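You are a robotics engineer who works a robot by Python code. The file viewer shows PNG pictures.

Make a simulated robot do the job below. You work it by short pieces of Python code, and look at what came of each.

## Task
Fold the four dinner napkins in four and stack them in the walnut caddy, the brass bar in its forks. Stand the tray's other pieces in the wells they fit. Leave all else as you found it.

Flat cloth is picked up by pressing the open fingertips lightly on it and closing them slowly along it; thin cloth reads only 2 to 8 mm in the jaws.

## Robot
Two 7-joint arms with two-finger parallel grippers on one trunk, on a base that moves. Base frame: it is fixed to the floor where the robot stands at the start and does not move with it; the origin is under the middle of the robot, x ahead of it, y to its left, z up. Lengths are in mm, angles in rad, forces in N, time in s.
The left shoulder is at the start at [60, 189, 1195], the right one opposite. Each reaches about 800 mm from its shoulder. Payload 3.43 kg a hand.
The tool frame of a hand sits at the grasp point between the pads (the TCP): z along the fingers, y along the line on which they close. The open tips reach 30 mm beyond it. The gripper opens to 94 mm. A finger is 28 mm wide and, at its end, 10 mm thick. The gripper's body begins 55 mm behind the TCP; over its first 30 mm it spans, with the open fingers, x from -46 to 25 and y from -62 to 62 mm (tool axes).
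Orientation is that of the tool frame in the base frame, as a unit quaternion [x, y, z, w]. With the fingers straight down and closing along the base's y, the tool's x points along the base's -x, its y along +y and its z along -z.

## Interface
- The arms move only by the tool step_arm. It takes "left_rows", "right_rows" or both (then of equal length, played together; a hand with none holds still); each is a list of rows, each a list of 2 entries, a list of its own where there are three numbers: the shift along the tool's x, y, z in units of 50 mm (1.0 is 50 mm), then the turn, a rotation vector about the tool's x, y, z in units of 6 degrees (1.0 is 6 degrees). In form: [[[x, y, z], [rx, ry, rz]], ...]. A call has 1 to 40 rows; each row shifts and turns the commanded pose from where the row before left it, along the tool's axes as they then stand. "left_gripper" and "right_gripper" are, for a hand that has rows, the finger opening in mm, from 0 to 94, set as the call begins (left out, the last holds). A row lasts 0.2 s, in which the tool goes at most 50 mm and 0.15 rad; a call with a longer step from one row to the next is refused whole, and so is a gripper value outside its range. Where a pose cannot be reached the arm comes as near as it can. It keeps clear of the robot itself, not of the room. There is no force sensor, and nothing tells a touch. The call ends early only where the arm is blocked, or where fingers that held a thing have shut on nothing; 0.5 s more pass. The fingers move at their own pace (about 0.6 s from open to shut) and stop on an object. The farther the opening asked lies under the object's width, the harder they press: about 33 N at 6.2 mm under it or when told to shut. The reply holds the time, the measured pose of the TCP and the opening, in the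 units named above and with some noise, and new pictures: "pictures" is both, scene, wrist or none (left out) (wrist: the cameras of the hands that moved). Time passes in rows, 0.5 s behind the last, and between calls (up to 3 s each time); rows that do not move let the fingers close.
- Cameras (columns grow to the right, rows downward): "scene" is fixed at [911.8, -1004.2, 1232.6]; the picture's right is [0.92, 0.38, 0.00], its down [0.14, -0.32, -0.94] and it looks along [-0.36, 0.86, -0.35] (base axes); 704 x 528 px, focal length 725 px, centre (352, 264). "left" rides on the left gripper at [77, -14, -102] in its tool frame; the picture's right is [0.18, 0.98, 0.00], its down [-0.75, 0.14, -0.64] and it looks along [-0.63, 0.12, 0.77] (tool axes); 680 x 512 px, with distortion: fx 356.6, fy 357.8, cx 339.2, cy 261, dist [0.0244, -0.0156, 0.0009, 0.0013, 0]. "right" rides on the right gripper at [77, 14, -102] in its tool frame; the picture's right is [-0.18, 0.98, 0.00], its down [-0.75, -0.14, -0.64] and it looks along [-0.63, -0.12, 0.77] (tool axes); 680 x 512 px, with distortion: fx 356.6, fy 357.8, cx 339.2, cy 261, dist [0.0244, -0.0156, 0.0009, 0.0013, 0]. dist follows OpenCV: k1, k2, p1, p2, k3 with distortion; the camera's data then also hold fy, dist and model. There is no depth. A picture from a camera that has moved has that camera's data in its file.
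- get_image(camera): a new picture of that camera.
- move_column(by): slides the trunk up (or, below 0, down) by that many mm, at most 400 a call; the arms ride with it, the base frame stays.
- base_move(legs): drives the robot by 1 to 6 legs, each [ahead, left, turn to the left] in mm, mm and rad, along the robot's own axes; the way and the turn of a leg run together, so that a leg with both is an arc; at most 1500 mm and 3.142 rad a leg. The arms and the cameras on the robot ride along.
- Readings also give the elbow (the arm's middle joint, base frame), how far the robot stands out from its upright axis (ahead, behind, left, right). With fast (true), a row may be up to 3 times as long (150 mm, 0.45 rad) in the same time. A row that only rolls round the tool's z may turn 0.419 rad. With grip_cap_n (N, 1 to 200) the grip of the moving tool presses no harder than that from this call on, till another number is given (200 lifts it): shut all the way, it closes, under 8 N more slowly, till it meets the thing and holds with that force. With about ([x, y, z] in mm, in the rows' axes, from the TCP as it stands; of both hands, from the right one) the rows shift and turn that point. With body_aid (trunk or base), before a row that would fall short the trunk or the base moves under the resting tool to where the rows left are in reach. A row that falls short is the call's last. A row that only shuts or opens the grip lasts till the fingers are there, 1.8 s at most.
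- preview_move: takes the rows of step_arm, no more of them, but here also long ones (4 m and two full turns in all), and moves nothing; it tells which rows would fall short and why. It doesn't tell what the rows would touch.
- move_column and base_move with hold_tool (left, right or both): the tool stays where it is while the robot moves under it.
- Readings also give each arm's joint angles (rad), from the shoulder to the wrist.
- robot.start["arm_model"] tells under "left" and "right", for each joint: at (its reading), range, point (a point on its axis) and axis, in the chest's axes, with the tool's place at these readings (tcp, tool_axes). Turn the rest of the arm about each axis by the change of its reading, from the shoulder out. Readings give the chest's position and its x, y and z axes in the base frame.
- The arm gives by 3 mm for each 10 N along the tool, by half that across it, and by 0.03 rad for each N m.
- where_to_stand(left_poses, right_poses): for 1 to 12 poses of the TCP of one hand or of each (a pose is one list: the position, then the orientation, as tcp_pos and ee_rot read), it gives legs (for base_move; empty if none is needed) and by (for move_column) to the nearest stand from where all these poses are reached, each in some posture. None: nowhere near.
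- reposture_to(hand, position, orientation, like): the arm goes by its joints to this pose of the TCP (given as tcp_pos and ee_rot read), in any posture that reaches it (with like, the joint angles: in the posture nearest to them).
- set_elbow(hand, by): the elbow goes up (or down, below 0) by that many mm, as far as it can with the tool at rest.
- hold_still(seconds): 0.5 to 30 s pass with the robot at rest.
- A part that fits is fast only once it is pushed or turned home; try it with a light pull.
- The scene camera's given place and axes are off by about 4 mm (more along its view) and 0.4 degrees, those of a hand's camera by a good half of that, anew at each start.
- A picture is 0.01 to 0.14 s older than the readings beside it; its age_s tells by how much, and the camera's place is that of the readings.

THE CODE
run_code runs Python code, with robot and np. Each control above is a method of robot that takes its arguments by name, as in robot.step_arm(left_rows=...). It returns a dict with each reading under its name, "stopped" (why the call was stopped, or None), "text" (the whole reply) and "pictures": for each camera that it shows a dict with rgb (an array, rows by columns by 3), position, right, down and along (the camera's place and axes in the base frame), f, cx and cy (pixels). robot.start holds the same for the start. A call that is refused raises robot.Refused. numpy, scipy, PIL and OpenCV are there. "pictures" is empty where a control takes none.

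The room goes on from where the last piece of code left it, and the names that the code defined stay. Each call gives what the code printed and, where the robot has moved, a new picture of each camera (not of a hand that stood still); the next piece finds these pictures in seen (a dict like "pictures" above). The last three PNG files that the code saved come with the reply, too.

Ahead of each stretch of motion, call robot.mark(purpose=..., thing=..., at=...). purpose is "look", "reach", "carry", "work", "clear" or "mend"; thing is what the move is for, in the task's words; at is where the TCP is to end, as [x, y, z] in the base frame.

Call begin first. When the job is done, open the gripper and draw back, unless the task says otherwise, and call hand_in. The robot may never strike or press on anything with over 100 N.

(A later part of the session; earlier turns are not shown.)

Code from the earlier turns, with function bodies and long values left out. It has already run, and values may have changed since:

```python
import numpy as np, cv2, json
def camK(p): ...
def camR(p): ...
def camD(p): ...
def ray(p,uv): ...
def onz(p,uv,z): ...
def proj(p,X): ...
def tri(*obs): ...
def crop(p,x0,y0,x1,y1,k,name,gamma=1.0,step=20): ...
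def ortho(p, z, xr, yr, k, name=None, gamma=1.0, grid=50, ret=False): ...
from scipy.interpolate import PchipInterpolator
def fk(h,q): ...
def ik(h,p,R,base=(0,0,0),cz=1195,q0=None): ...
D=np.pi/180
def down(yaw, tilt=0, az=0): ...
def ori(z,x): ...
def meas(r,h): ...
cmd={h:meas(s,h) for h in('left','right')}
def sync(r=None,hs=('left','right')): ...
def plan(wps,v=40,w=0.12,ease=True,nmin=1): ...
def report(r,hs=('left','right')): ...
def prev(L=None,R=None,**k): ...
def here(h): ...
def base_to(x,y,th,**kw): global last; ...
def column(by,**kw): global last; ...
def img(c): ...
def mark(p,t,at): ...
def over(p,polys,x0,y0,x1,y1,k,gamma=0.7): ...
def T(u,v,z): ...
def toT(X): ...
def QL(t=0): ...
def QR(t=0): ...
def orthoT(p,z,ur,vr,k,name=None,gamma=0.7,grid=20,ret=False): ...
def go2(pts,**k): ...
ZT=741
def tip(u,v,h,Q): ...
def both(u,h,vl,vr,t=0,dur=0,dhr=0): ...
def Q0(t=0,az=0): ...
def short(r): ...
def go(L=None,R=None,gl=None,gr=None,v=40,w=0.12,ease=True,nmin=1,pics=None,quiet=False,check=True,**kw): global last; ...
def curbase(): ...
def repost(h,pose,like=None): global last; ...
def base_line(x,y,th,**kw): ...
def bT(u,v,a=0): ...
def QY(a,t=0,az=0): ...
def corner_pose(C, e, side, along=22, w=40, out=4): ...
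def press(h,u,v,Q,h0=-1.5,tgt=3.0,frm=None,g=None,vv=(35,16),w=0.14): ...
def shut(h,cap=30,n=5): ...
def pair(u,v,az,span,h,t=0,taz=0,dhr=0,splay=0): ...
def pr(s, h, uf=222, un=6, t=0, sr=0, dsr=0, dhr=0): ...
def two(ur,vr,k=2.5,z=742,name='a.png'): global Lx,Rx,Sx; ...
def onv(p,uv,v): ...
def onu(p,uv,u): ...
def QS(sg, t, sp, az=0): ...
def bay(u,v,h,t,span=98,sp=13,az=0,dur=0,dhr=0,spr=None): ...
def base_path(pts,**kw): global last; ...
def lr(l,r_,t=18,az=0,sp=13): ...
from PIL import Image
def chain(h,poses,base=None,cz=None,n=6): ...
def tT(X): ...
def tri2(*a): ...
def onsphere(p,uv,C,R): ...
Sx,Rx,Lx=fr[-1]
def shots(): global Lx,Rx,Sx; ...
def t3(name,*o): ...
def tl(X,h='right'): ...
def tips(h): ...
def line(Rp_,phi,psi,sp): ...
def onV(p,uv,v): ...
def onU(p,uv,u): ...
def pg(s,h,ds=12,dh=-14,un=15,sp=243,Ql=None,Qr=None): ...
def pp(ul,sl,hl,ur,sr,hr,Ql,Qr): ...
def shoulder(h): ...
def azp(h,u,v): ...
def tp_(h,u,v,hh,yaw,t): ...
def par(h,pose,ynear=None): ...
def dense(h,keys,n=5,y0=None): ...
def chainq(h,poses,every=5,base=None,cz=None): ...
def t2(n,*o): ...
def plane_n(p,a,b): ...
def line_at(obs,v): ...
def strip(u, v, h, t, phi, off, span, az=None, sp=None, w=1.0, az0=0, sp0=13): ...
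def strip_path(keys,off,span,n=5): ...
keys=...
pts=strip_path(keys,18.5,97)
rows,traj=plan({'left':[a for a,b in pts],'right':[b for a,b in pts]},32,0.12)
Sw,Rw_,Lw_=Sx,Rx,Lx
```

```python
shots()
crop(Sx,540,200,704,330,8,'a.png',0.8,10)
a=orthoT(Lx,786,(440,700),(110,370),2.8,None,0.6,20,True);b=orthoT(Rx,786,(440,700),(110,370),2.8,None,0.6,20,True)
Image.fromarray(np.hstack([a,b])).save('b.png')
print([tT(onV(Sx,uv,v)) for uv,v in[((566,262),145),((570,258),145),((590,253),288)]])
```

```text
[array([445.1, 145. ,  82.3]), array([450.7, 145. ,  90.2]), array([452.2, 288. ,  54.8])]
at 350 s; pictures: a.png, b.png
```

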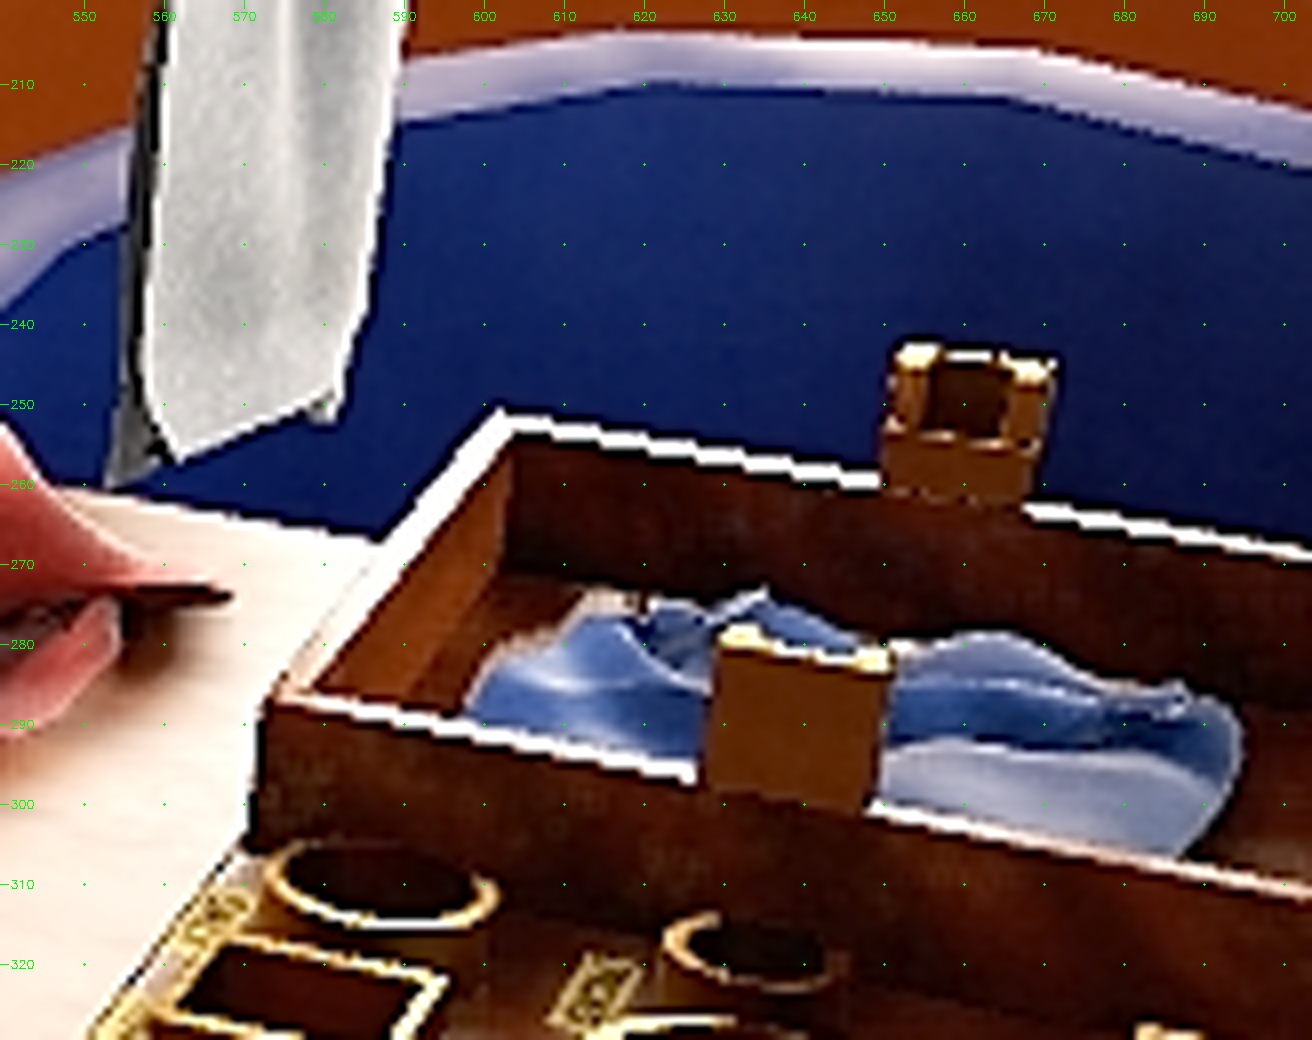

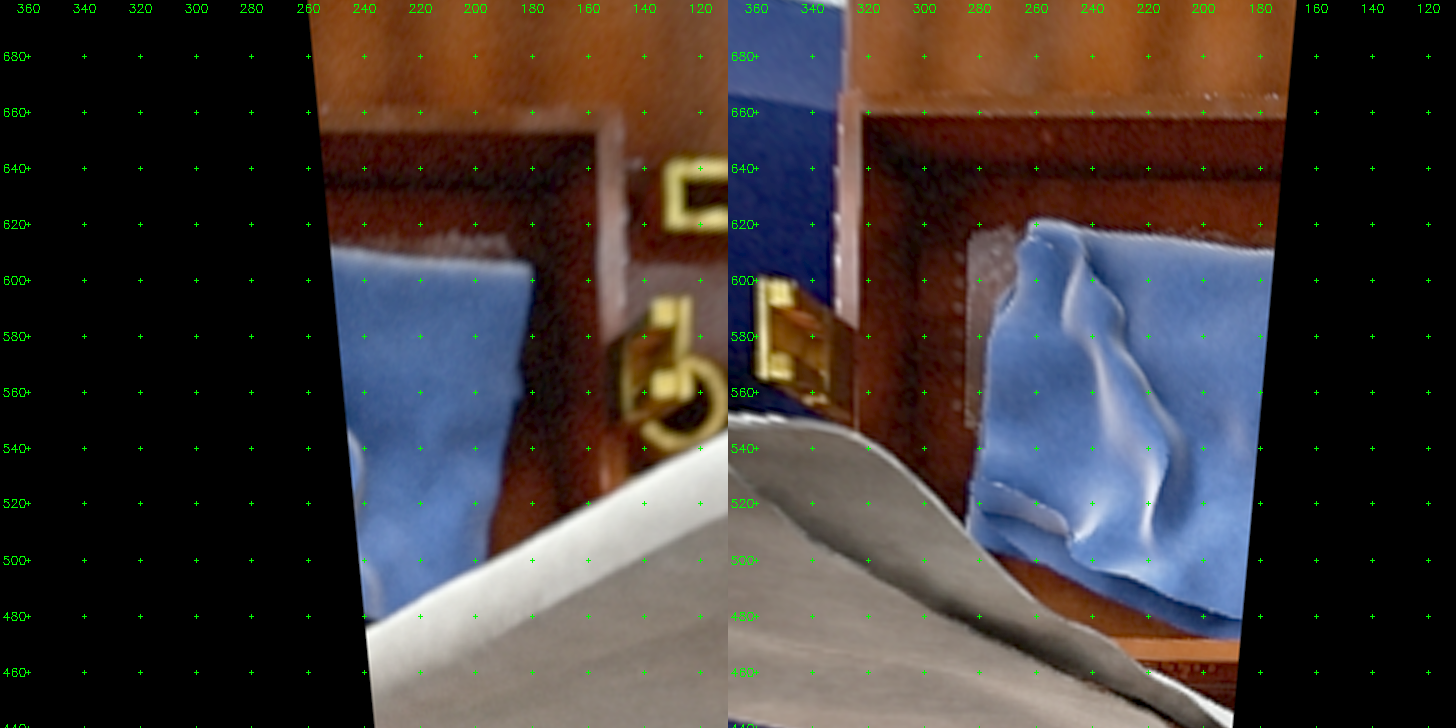

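```python
vb=240.5
keys=[(427.7,217.5,332,18,90,0,0),(478,vb,310,18,90,0,0),(492,vb,280,18,90,0,0),(513,vb,259,18,92,0,0),(556,vb,229,20,98,0,0),(608,vb,183,22,100,0,0),(638,vb,142,24,95,0,0),(643,vb,121,24,90,0,0)]
pts=strip_path(keys,18.5,97,n=3)
mark('work','grey napkin',T(643,vb,ZT+150))
r=go2(pts,v=24,w=0.11)
shots()
crop(Sx,540,150,704,330,6,'a.png',0.8,10)
a=orthoT(Lx,762,(440,700),(110,370),2.8,None,0.6,20,True);b=orthoT(Rx,762,(440,700),(110,370),2.8,None,0.6,20,True)
Image.fromarray(np.hstack([a,b])).save('b.png')
```

```text
left pos [1013.8  265.1  897.8] err [ 0.2 -0.7 -0.2] aerr 0.003 grip 2.2 q [0.087, 0.935, 0.422, 0.981, 0.642, 0.532, -2.36]
right pos [998.5 156.4 878.6] err [ 0.   0.1 -0.9] aerr 0.004 grip 2.2 q [-0.433, 1.035, 0.476, 0.74, -0.054, 0.419, -1.004]
at 354 s; pictures: scene, right, left, a.png, b.png
```

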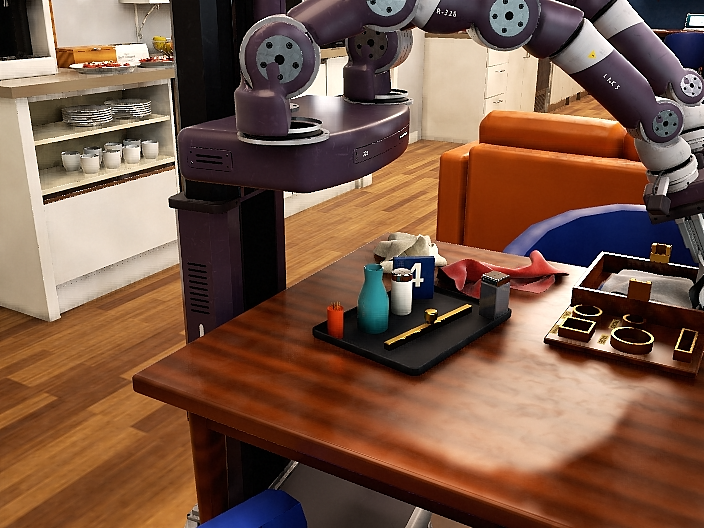

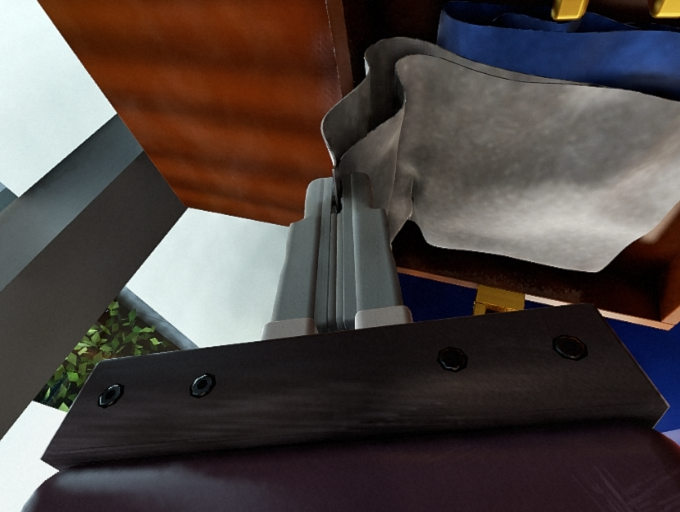

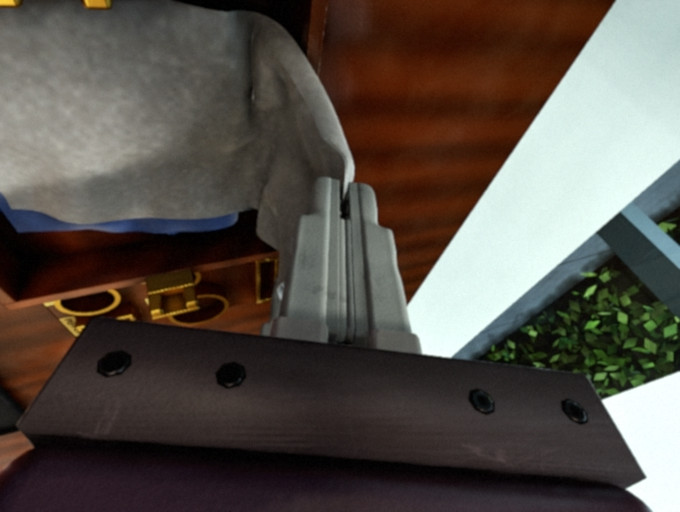

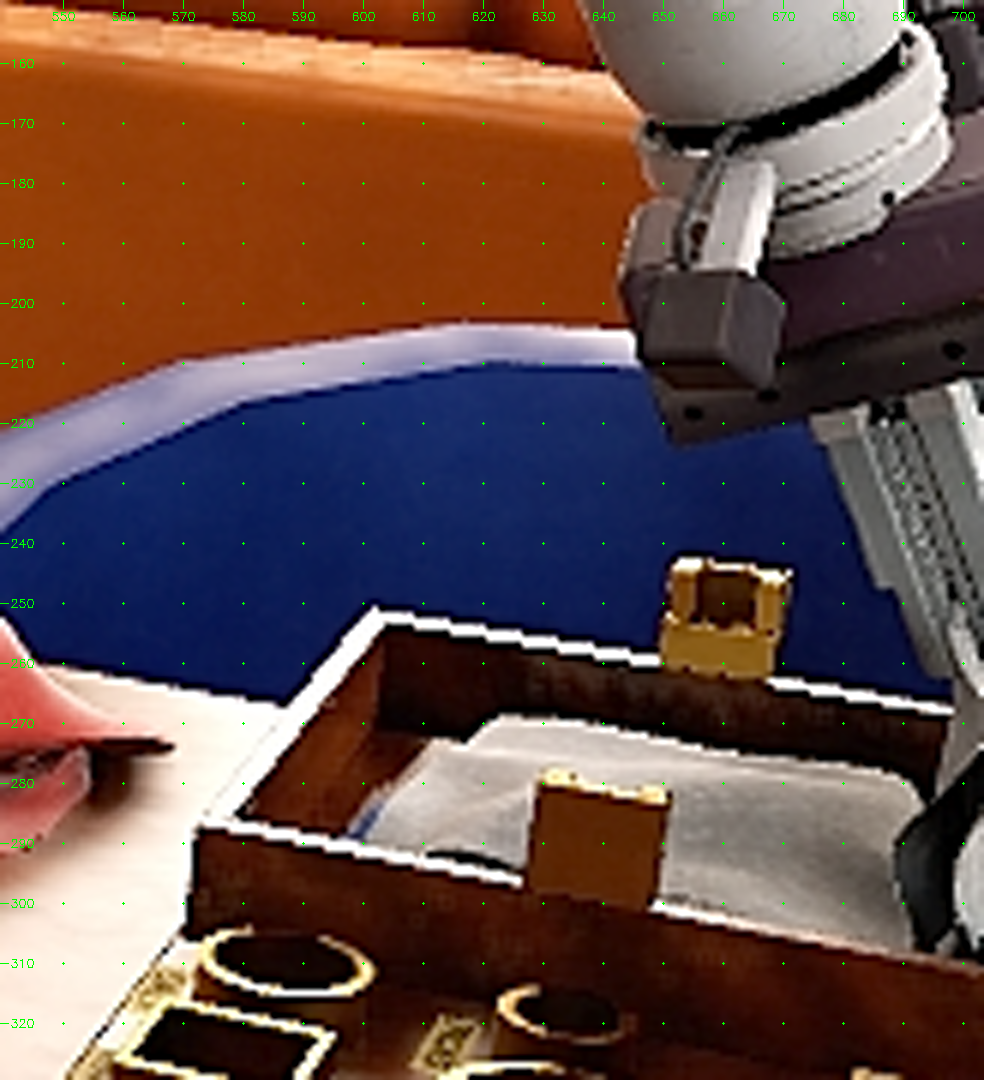

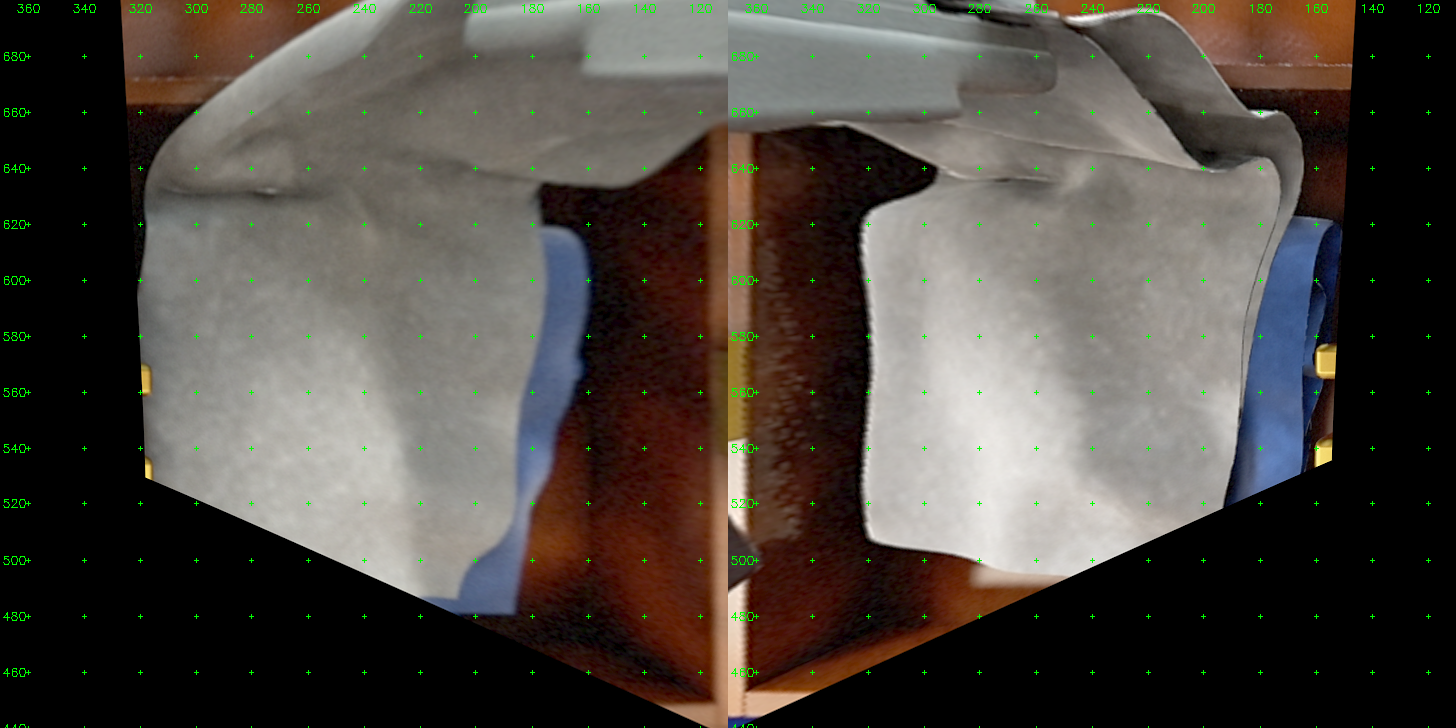

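```python
keys=[(643,vb,121,24,90,0,0),(606,243,127,21,75,0,-2),(568,246,113,18,50,0,-5),(538,249,84,15,28,0,-8),(521,250,56,14,12,0,-10)]
pts=strip_path(keys,18.5,97,n=3)
mark('work','grey napkin',T(521,250,ZT+86))
r=go2(pts,v=20,w=0.11)
shots()
crop(Sx,540,190,704,330,7,'a.png',0.8,10)
a=orthoT(Lx,772,(440,700),(110,370),2.8,None,0.6,20,True);b=orthoT(Rx,772,(440,700),(110,370),2.8,None,0.6,20,True)
Image.fromarray(np.hstack([a,b])).save('b.png'); print(tips('left'),tips('right'))
```

```text
left pos [900.  292.3 827.5] err [ 0.1 -0.7  0.2] aerr 0.004 grip 2.2 q [0.169, 0.822, 0.649, 1.147, 0.686, 0.513, -2.683]
right pos [882.9 182.  823.3] err [-0.3 -0.3 -0.1] aerr 0.002 grip 2.2 q [-0.576, 0.876, 0.688, 0.958, -0.145, 0.29, -0.579]
[520.5 299.3  57.9] [521.5 200.7  54.1]
at 356 s; pictures: scene, right, left, a.png, b.png
```

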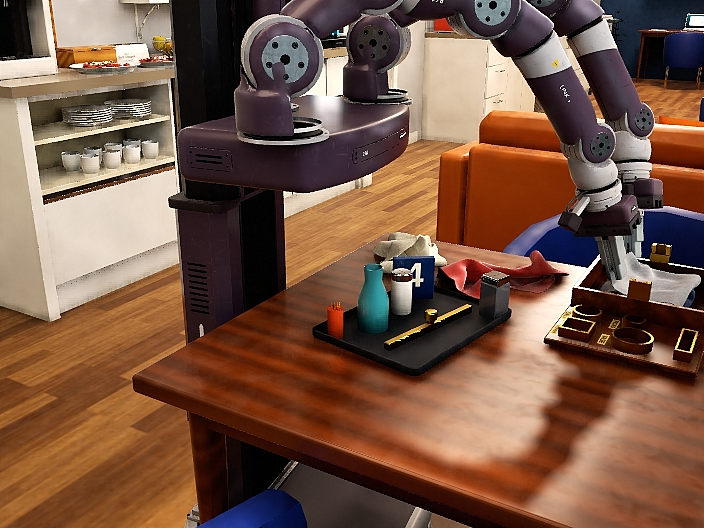

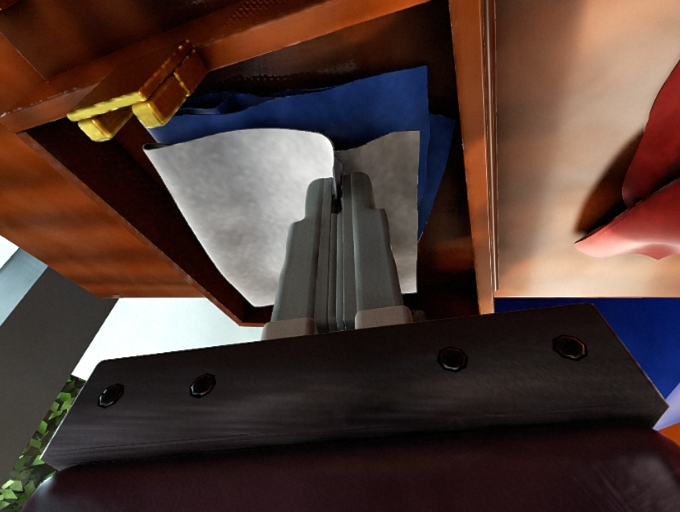

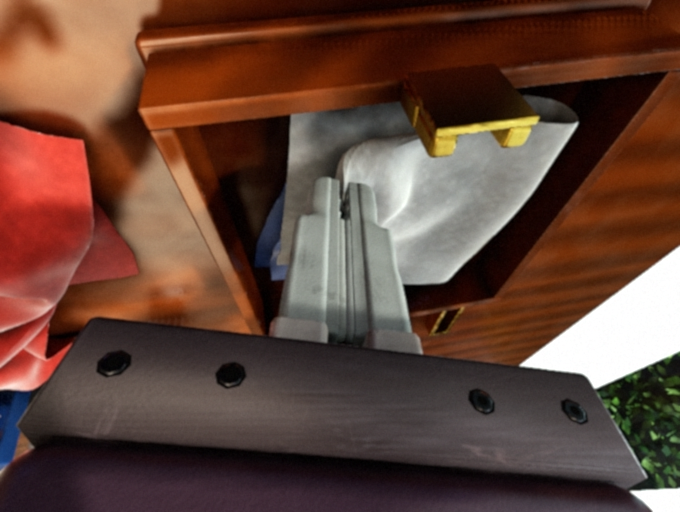

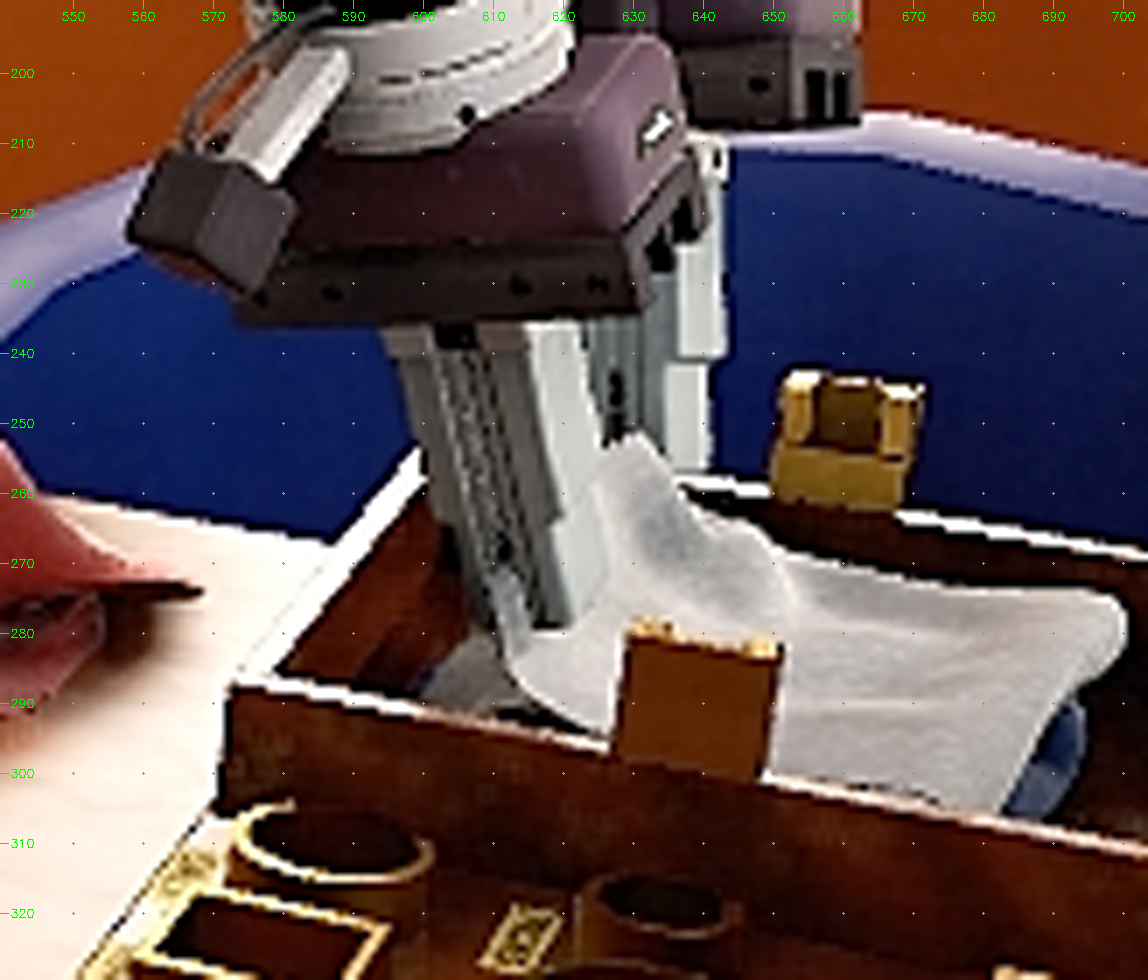

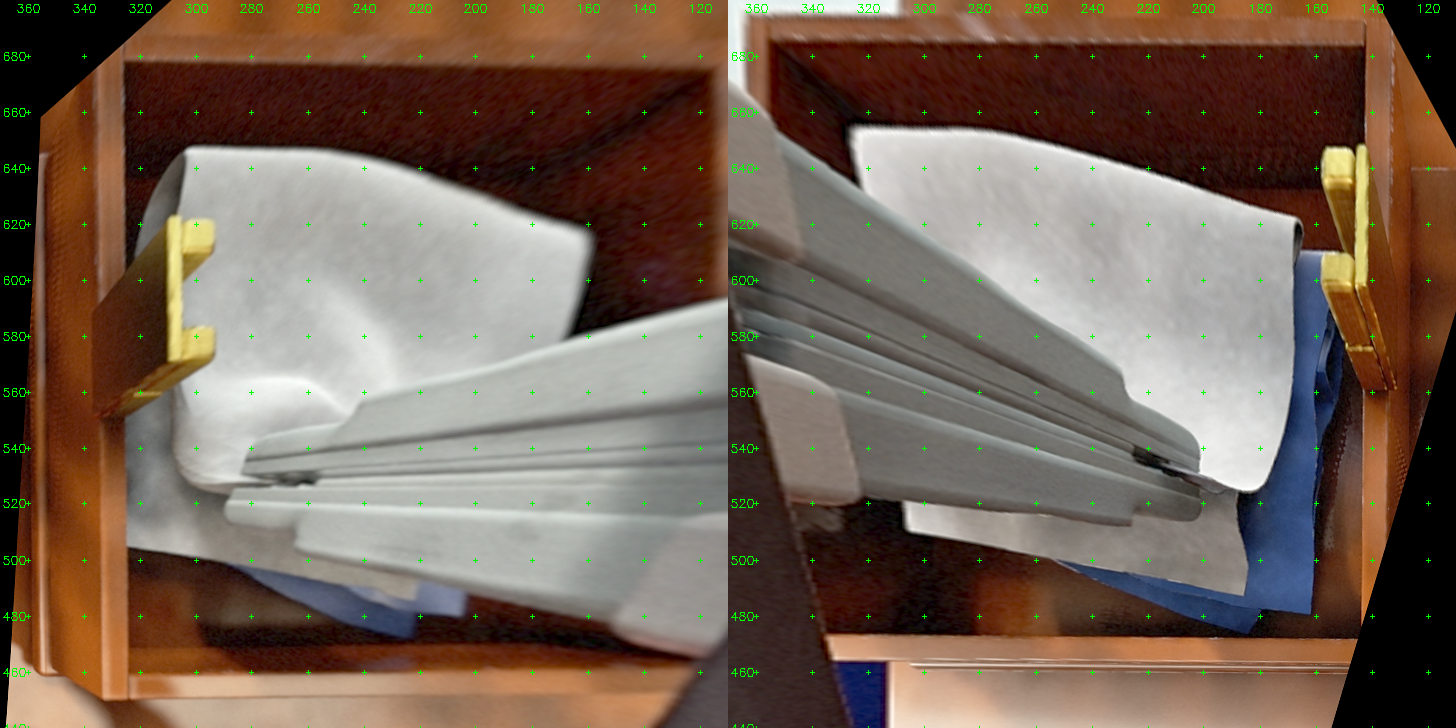

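```python
mark('clear','grey napkin',T(440,250,ZT+200))
go2([(cmd['left'],cmd['right'])],gl=24,gr=24,nmin=1,ease=False,check=False,quiet=True)
r=go2([(tip(512,303,95,QS(1,13,13,-10)),tip(513,194,92,QS(-1,13,13,-10))),(tip(440,300,170,QS(1,4,4,-5)),tip(440,110,170,QS(-1,4,4,-5)))],v=[22,40])
shots()
crop(Sx,420,190,704,330,5,'a.png',0.8,10)
a=orthoT(Lx,772,(440,700),(110,370),2.8,None,0.6,20,True);b=orthoT(Rx,772,(440,700),(110,370),2.8,None,0.6,20,True)
Image.fromarray(np.hstack([a,b])).save('b.png')
```

```text
left pos [823.3 298.2 941.1] err [ 0.  -0.4  0.2] aerr 0.007 grip 24.1 q [0.101, 0.38, 0.599, 1.606, 0.18, 0.513, -2.058]
right pos [796.  105.6 940.6] err [-0.4 -0.7 -0.3] aerr 0.004 grip 24.4 q [-0.513, 0.344, 0.745, 1.419, 0.01, 0.531, -0.848]
at 359 s; pictures: scene, right, left, a.png, b.png
```

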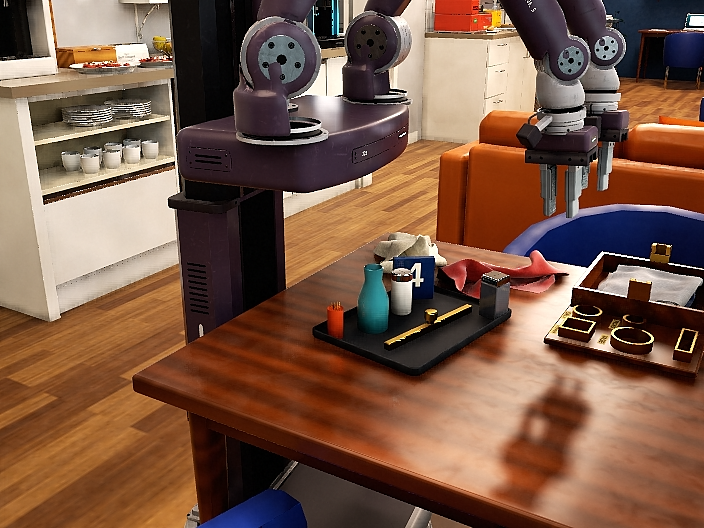

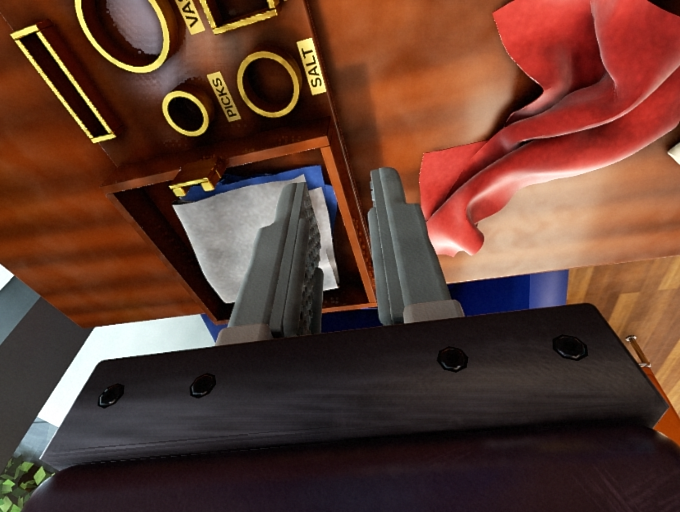

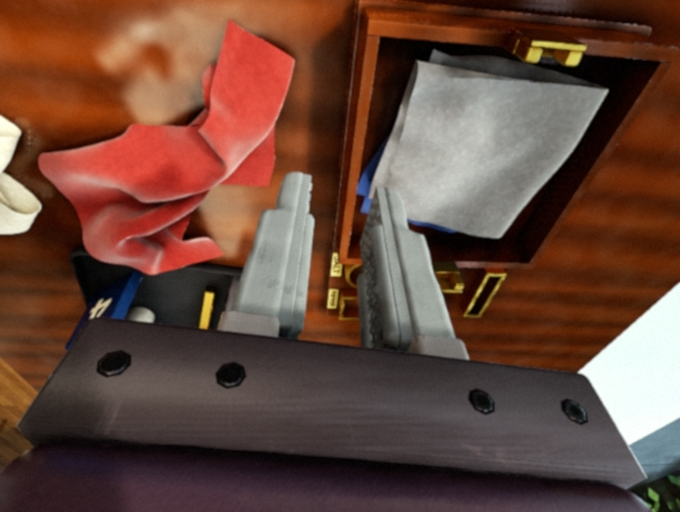

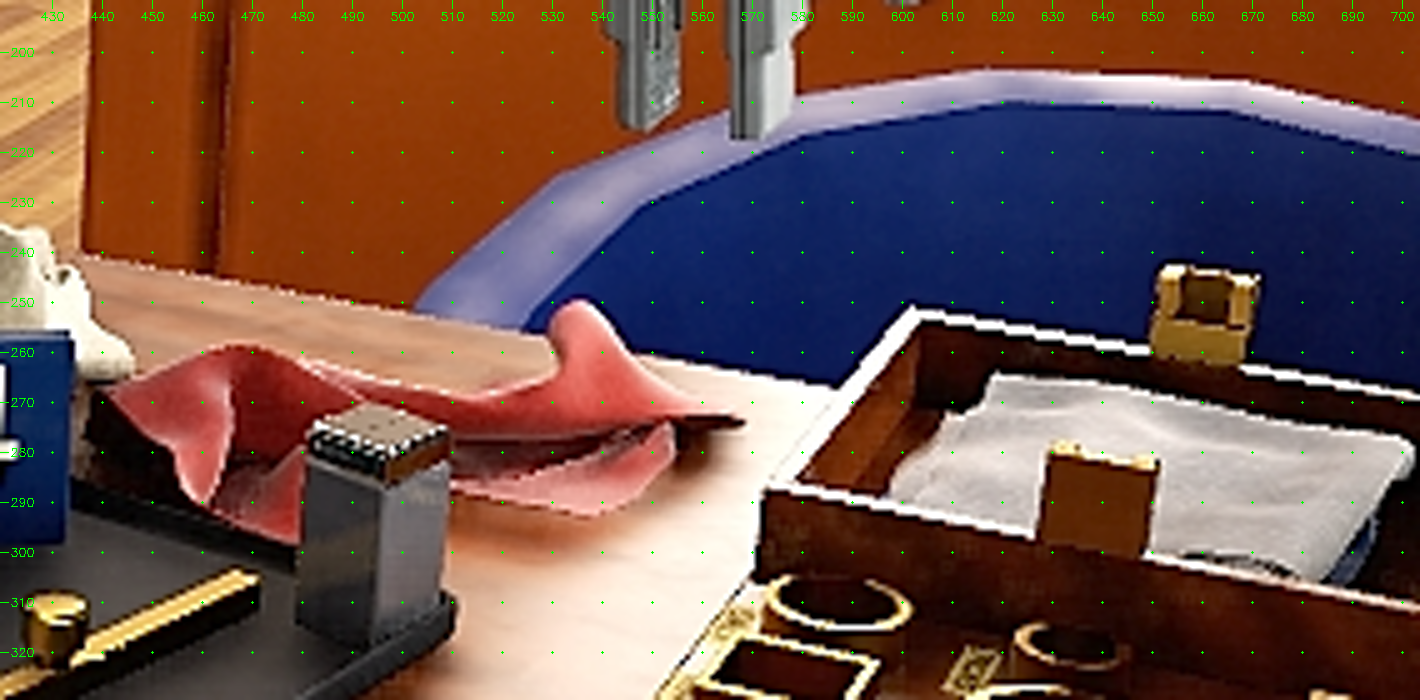

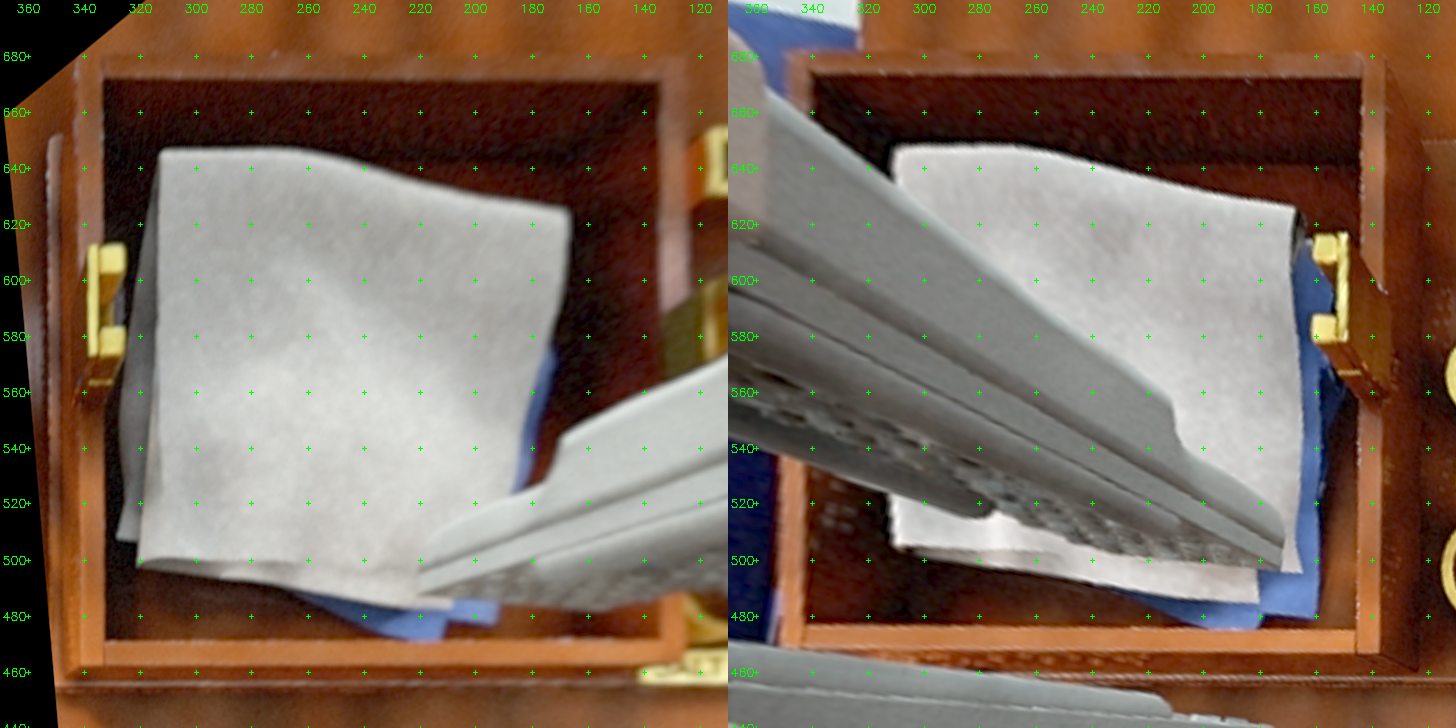

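```python
Sr,Rr,Lr=Sx,Rx,Lx
crop(Lr,20,0,320,290,4,'a.png',0.8,20)
crop(Rr,400,0,680,270,4,'b.png',0.7,20)
crop(Rw_,130,0,320,120,7,'c.png',0.7,10)
```

```text
at 359 s; pictures: a.png, b.png, c.png
```

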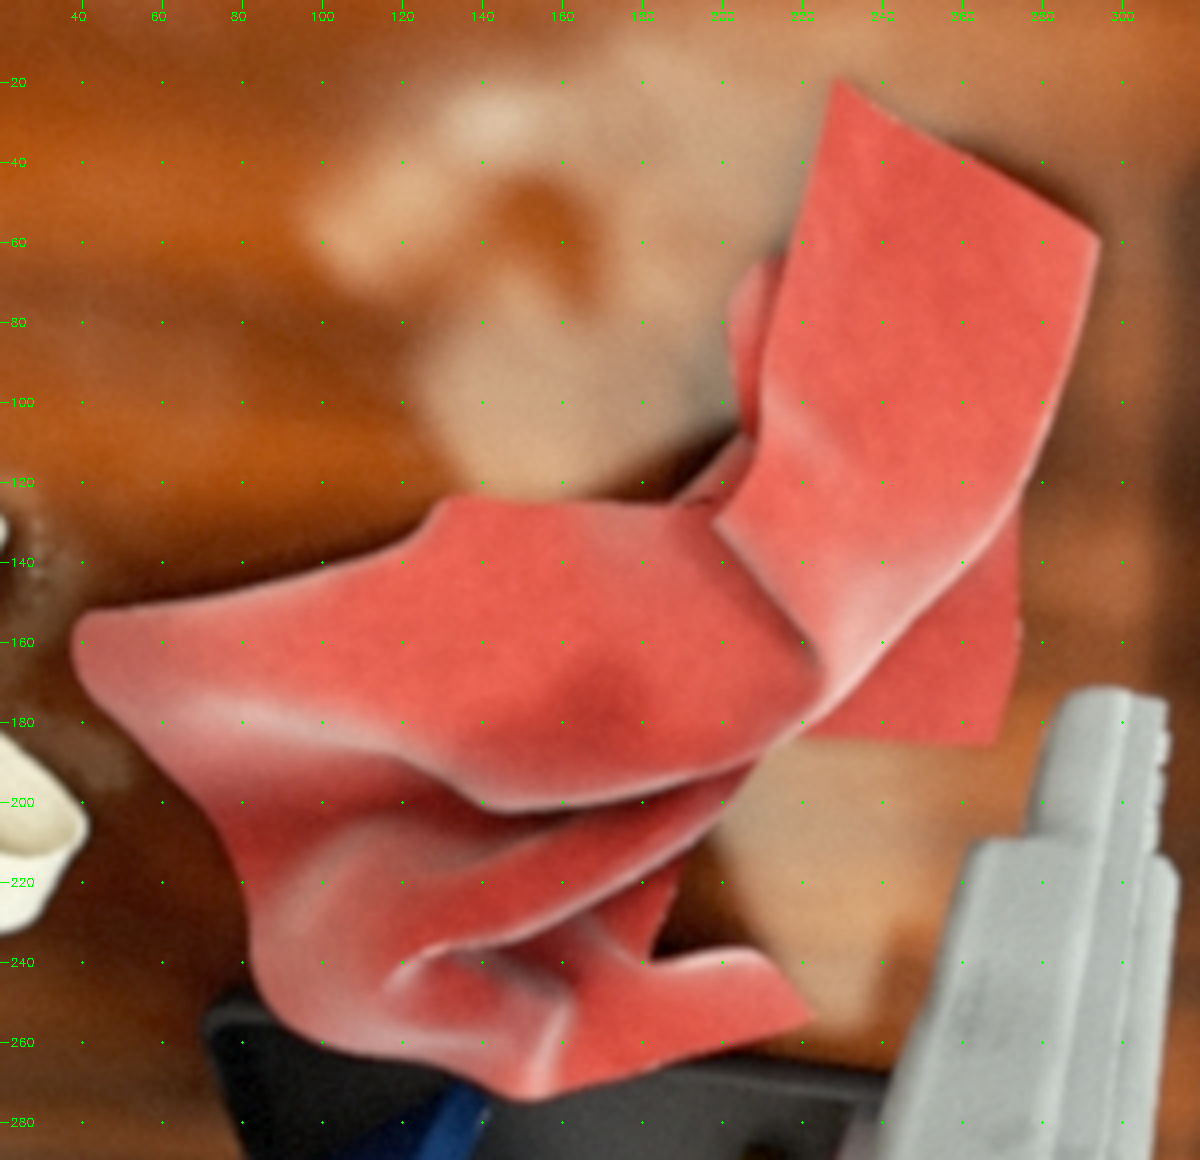

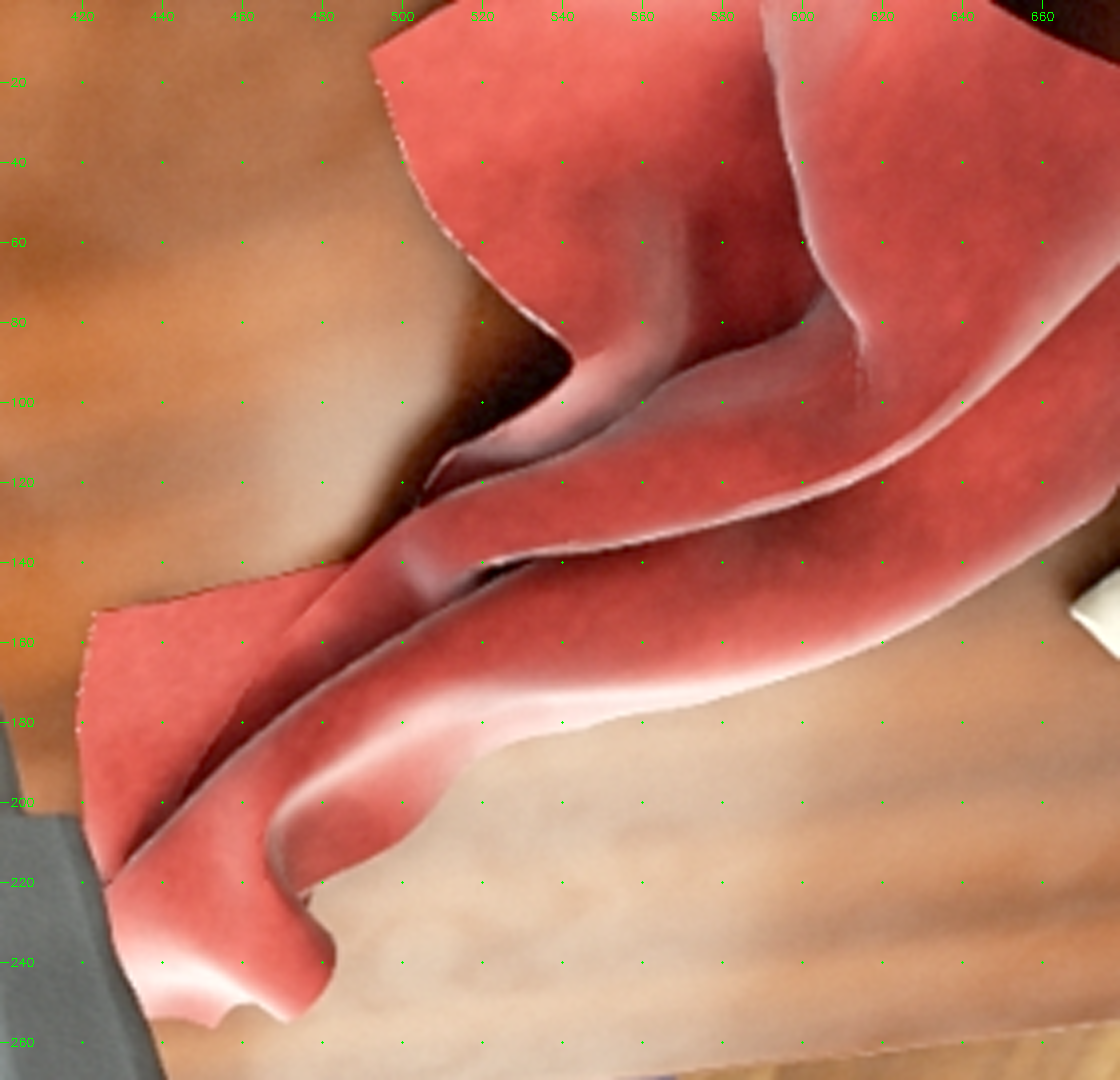

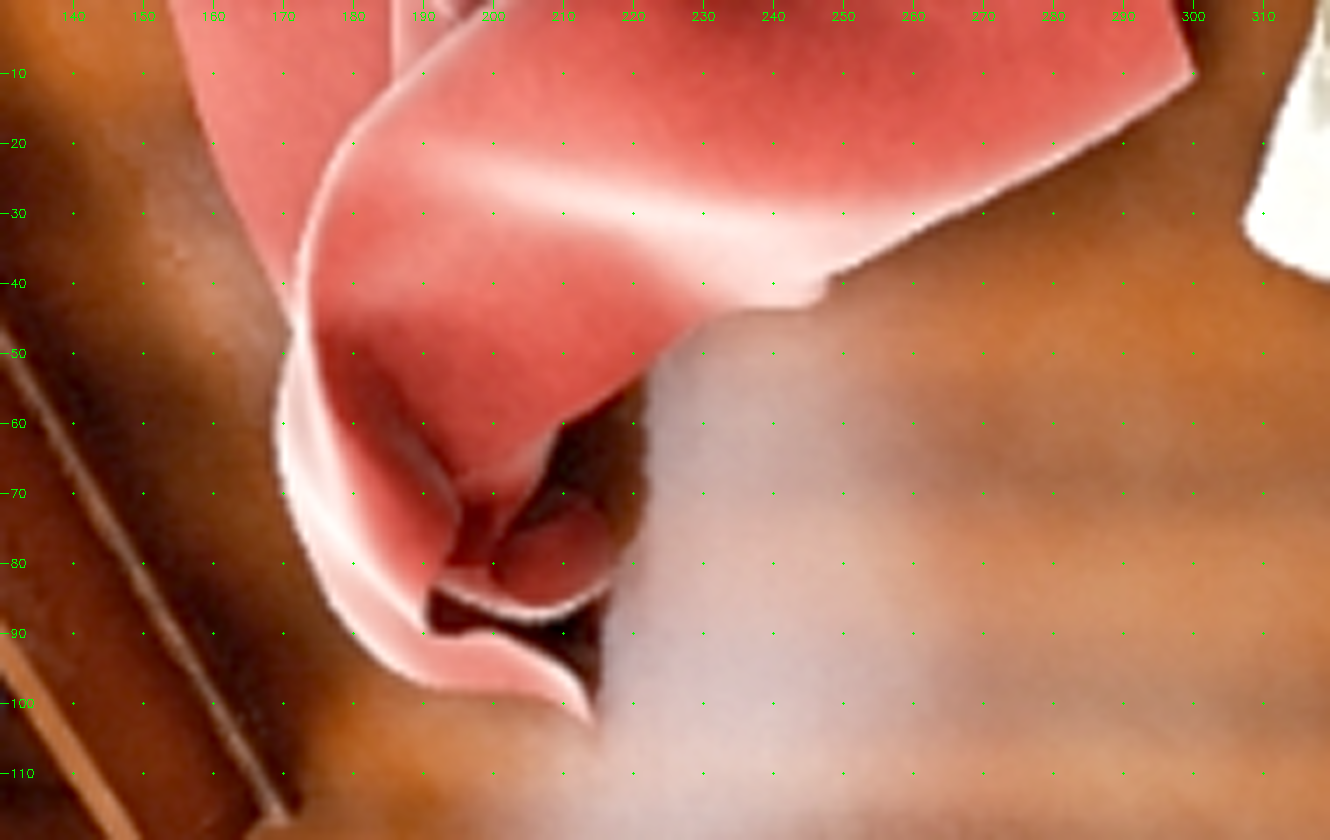

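```python
a=orthoT(Lr,742,(280,440),(70,330),3.6,None,0.8,10,True);b=orthoT(Rr,742,(280,440),(70,330),3.6,None,0.7,10,True)
Image.fromarray(np.hstack([a,b])).save('a.png')
t2('R1',(Lr,(268.5,186)),(Rr,(423,152)));t2('R2',(Lr,(222.5,254)),(Rr,(492,13)));t2('R4',(Lr,(229,18)),(Rr,(453,256)))
t2('arch',(Lr,(182,240)),(Rr,(542,90)))
t2('ridge',(Lr,(250,150)),(Rr,(455,193)));t2('ridge',(Lr,(228,175)),(Rr,(485,168)));t2('ridge',(Lr,(272,127)),(Rr,(428,220)))
t2('ridge2',(Lr,(200,203)),(Rr,(500,130)))
t2('peak',(Lr,(198,130)),(Rr,(472,255)))
```

```text
R1 [393.1 190.8  -8.2] [2.0, 2.0]
R2 [337.4  98.3  -7.5] [1.7, 1.7]
R4 [372.8 326.9  -7.3] [3.0, 3.0]
arch [310.7 146.   24. ] [1.8, 1.8]
ridge [374.6 233.    2.6] [3.5, 3.5]
ridge [351.4 209.3   6.9] [5.7, 5.7]
ridge [398.3 256.9   6.6] [0.3, 0.3]
ridge2 [331.  178.4   6.8] [3.4, 3.4]
peak [358.8 271.9  51.3] [7.0, 7.0]
at 359 s; pictures: a.png
```

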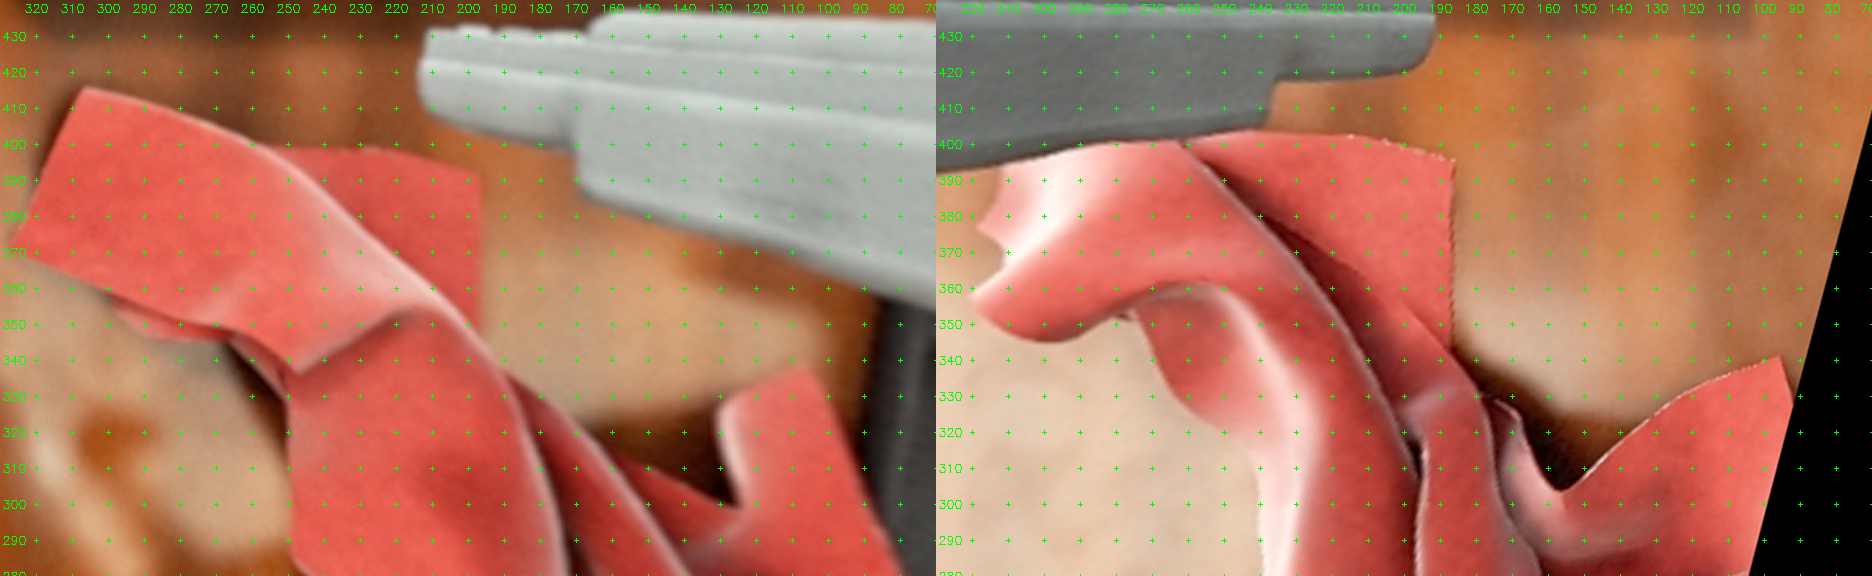

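```python
QR1=QY(-167)
c1,_=corner_pose((392,197),(-1,0),-1,along=13,w=23); print(c1)
mark('reach','red napkin',tip(*c1,0,QR1)[0])
r=go2([(tip(405,250,120,QY(-135)),tip(370,70,170,QY(95))),(tip(*c1,55,QR1),tip(320,40,165,QY(100)))],gl=23,gr=26,v=35,w=0.14)
shots()
a=orthoT(Lx,742,(330,430),(160,260),7,None,0.8,10,True);b=orthoT(Rx,742,(270,370),(70,170),7,None,0.7,10,True)
Image.fromarray(np.hstack([a,b])).save('a.png')
```

```text
[379. 206.]
left pos [750.9 210.5 826.7] err [-0.7 -0.8  0.7] aerr 0.007 grip 24.1 q [-0.204, 0.546, 0.759, 1.655, -0.019, 0.185, -2.833]
right pos [670.2  53.5 935.9] err [-0.3 -1.4 -0.1] aerr 0.006 grip 24.4 q [-0.572, 0.005, 0.904, 1.833, 0.01, 0.394, -1.045]
at 362 s; pictures: scene, right, left, a.png
```

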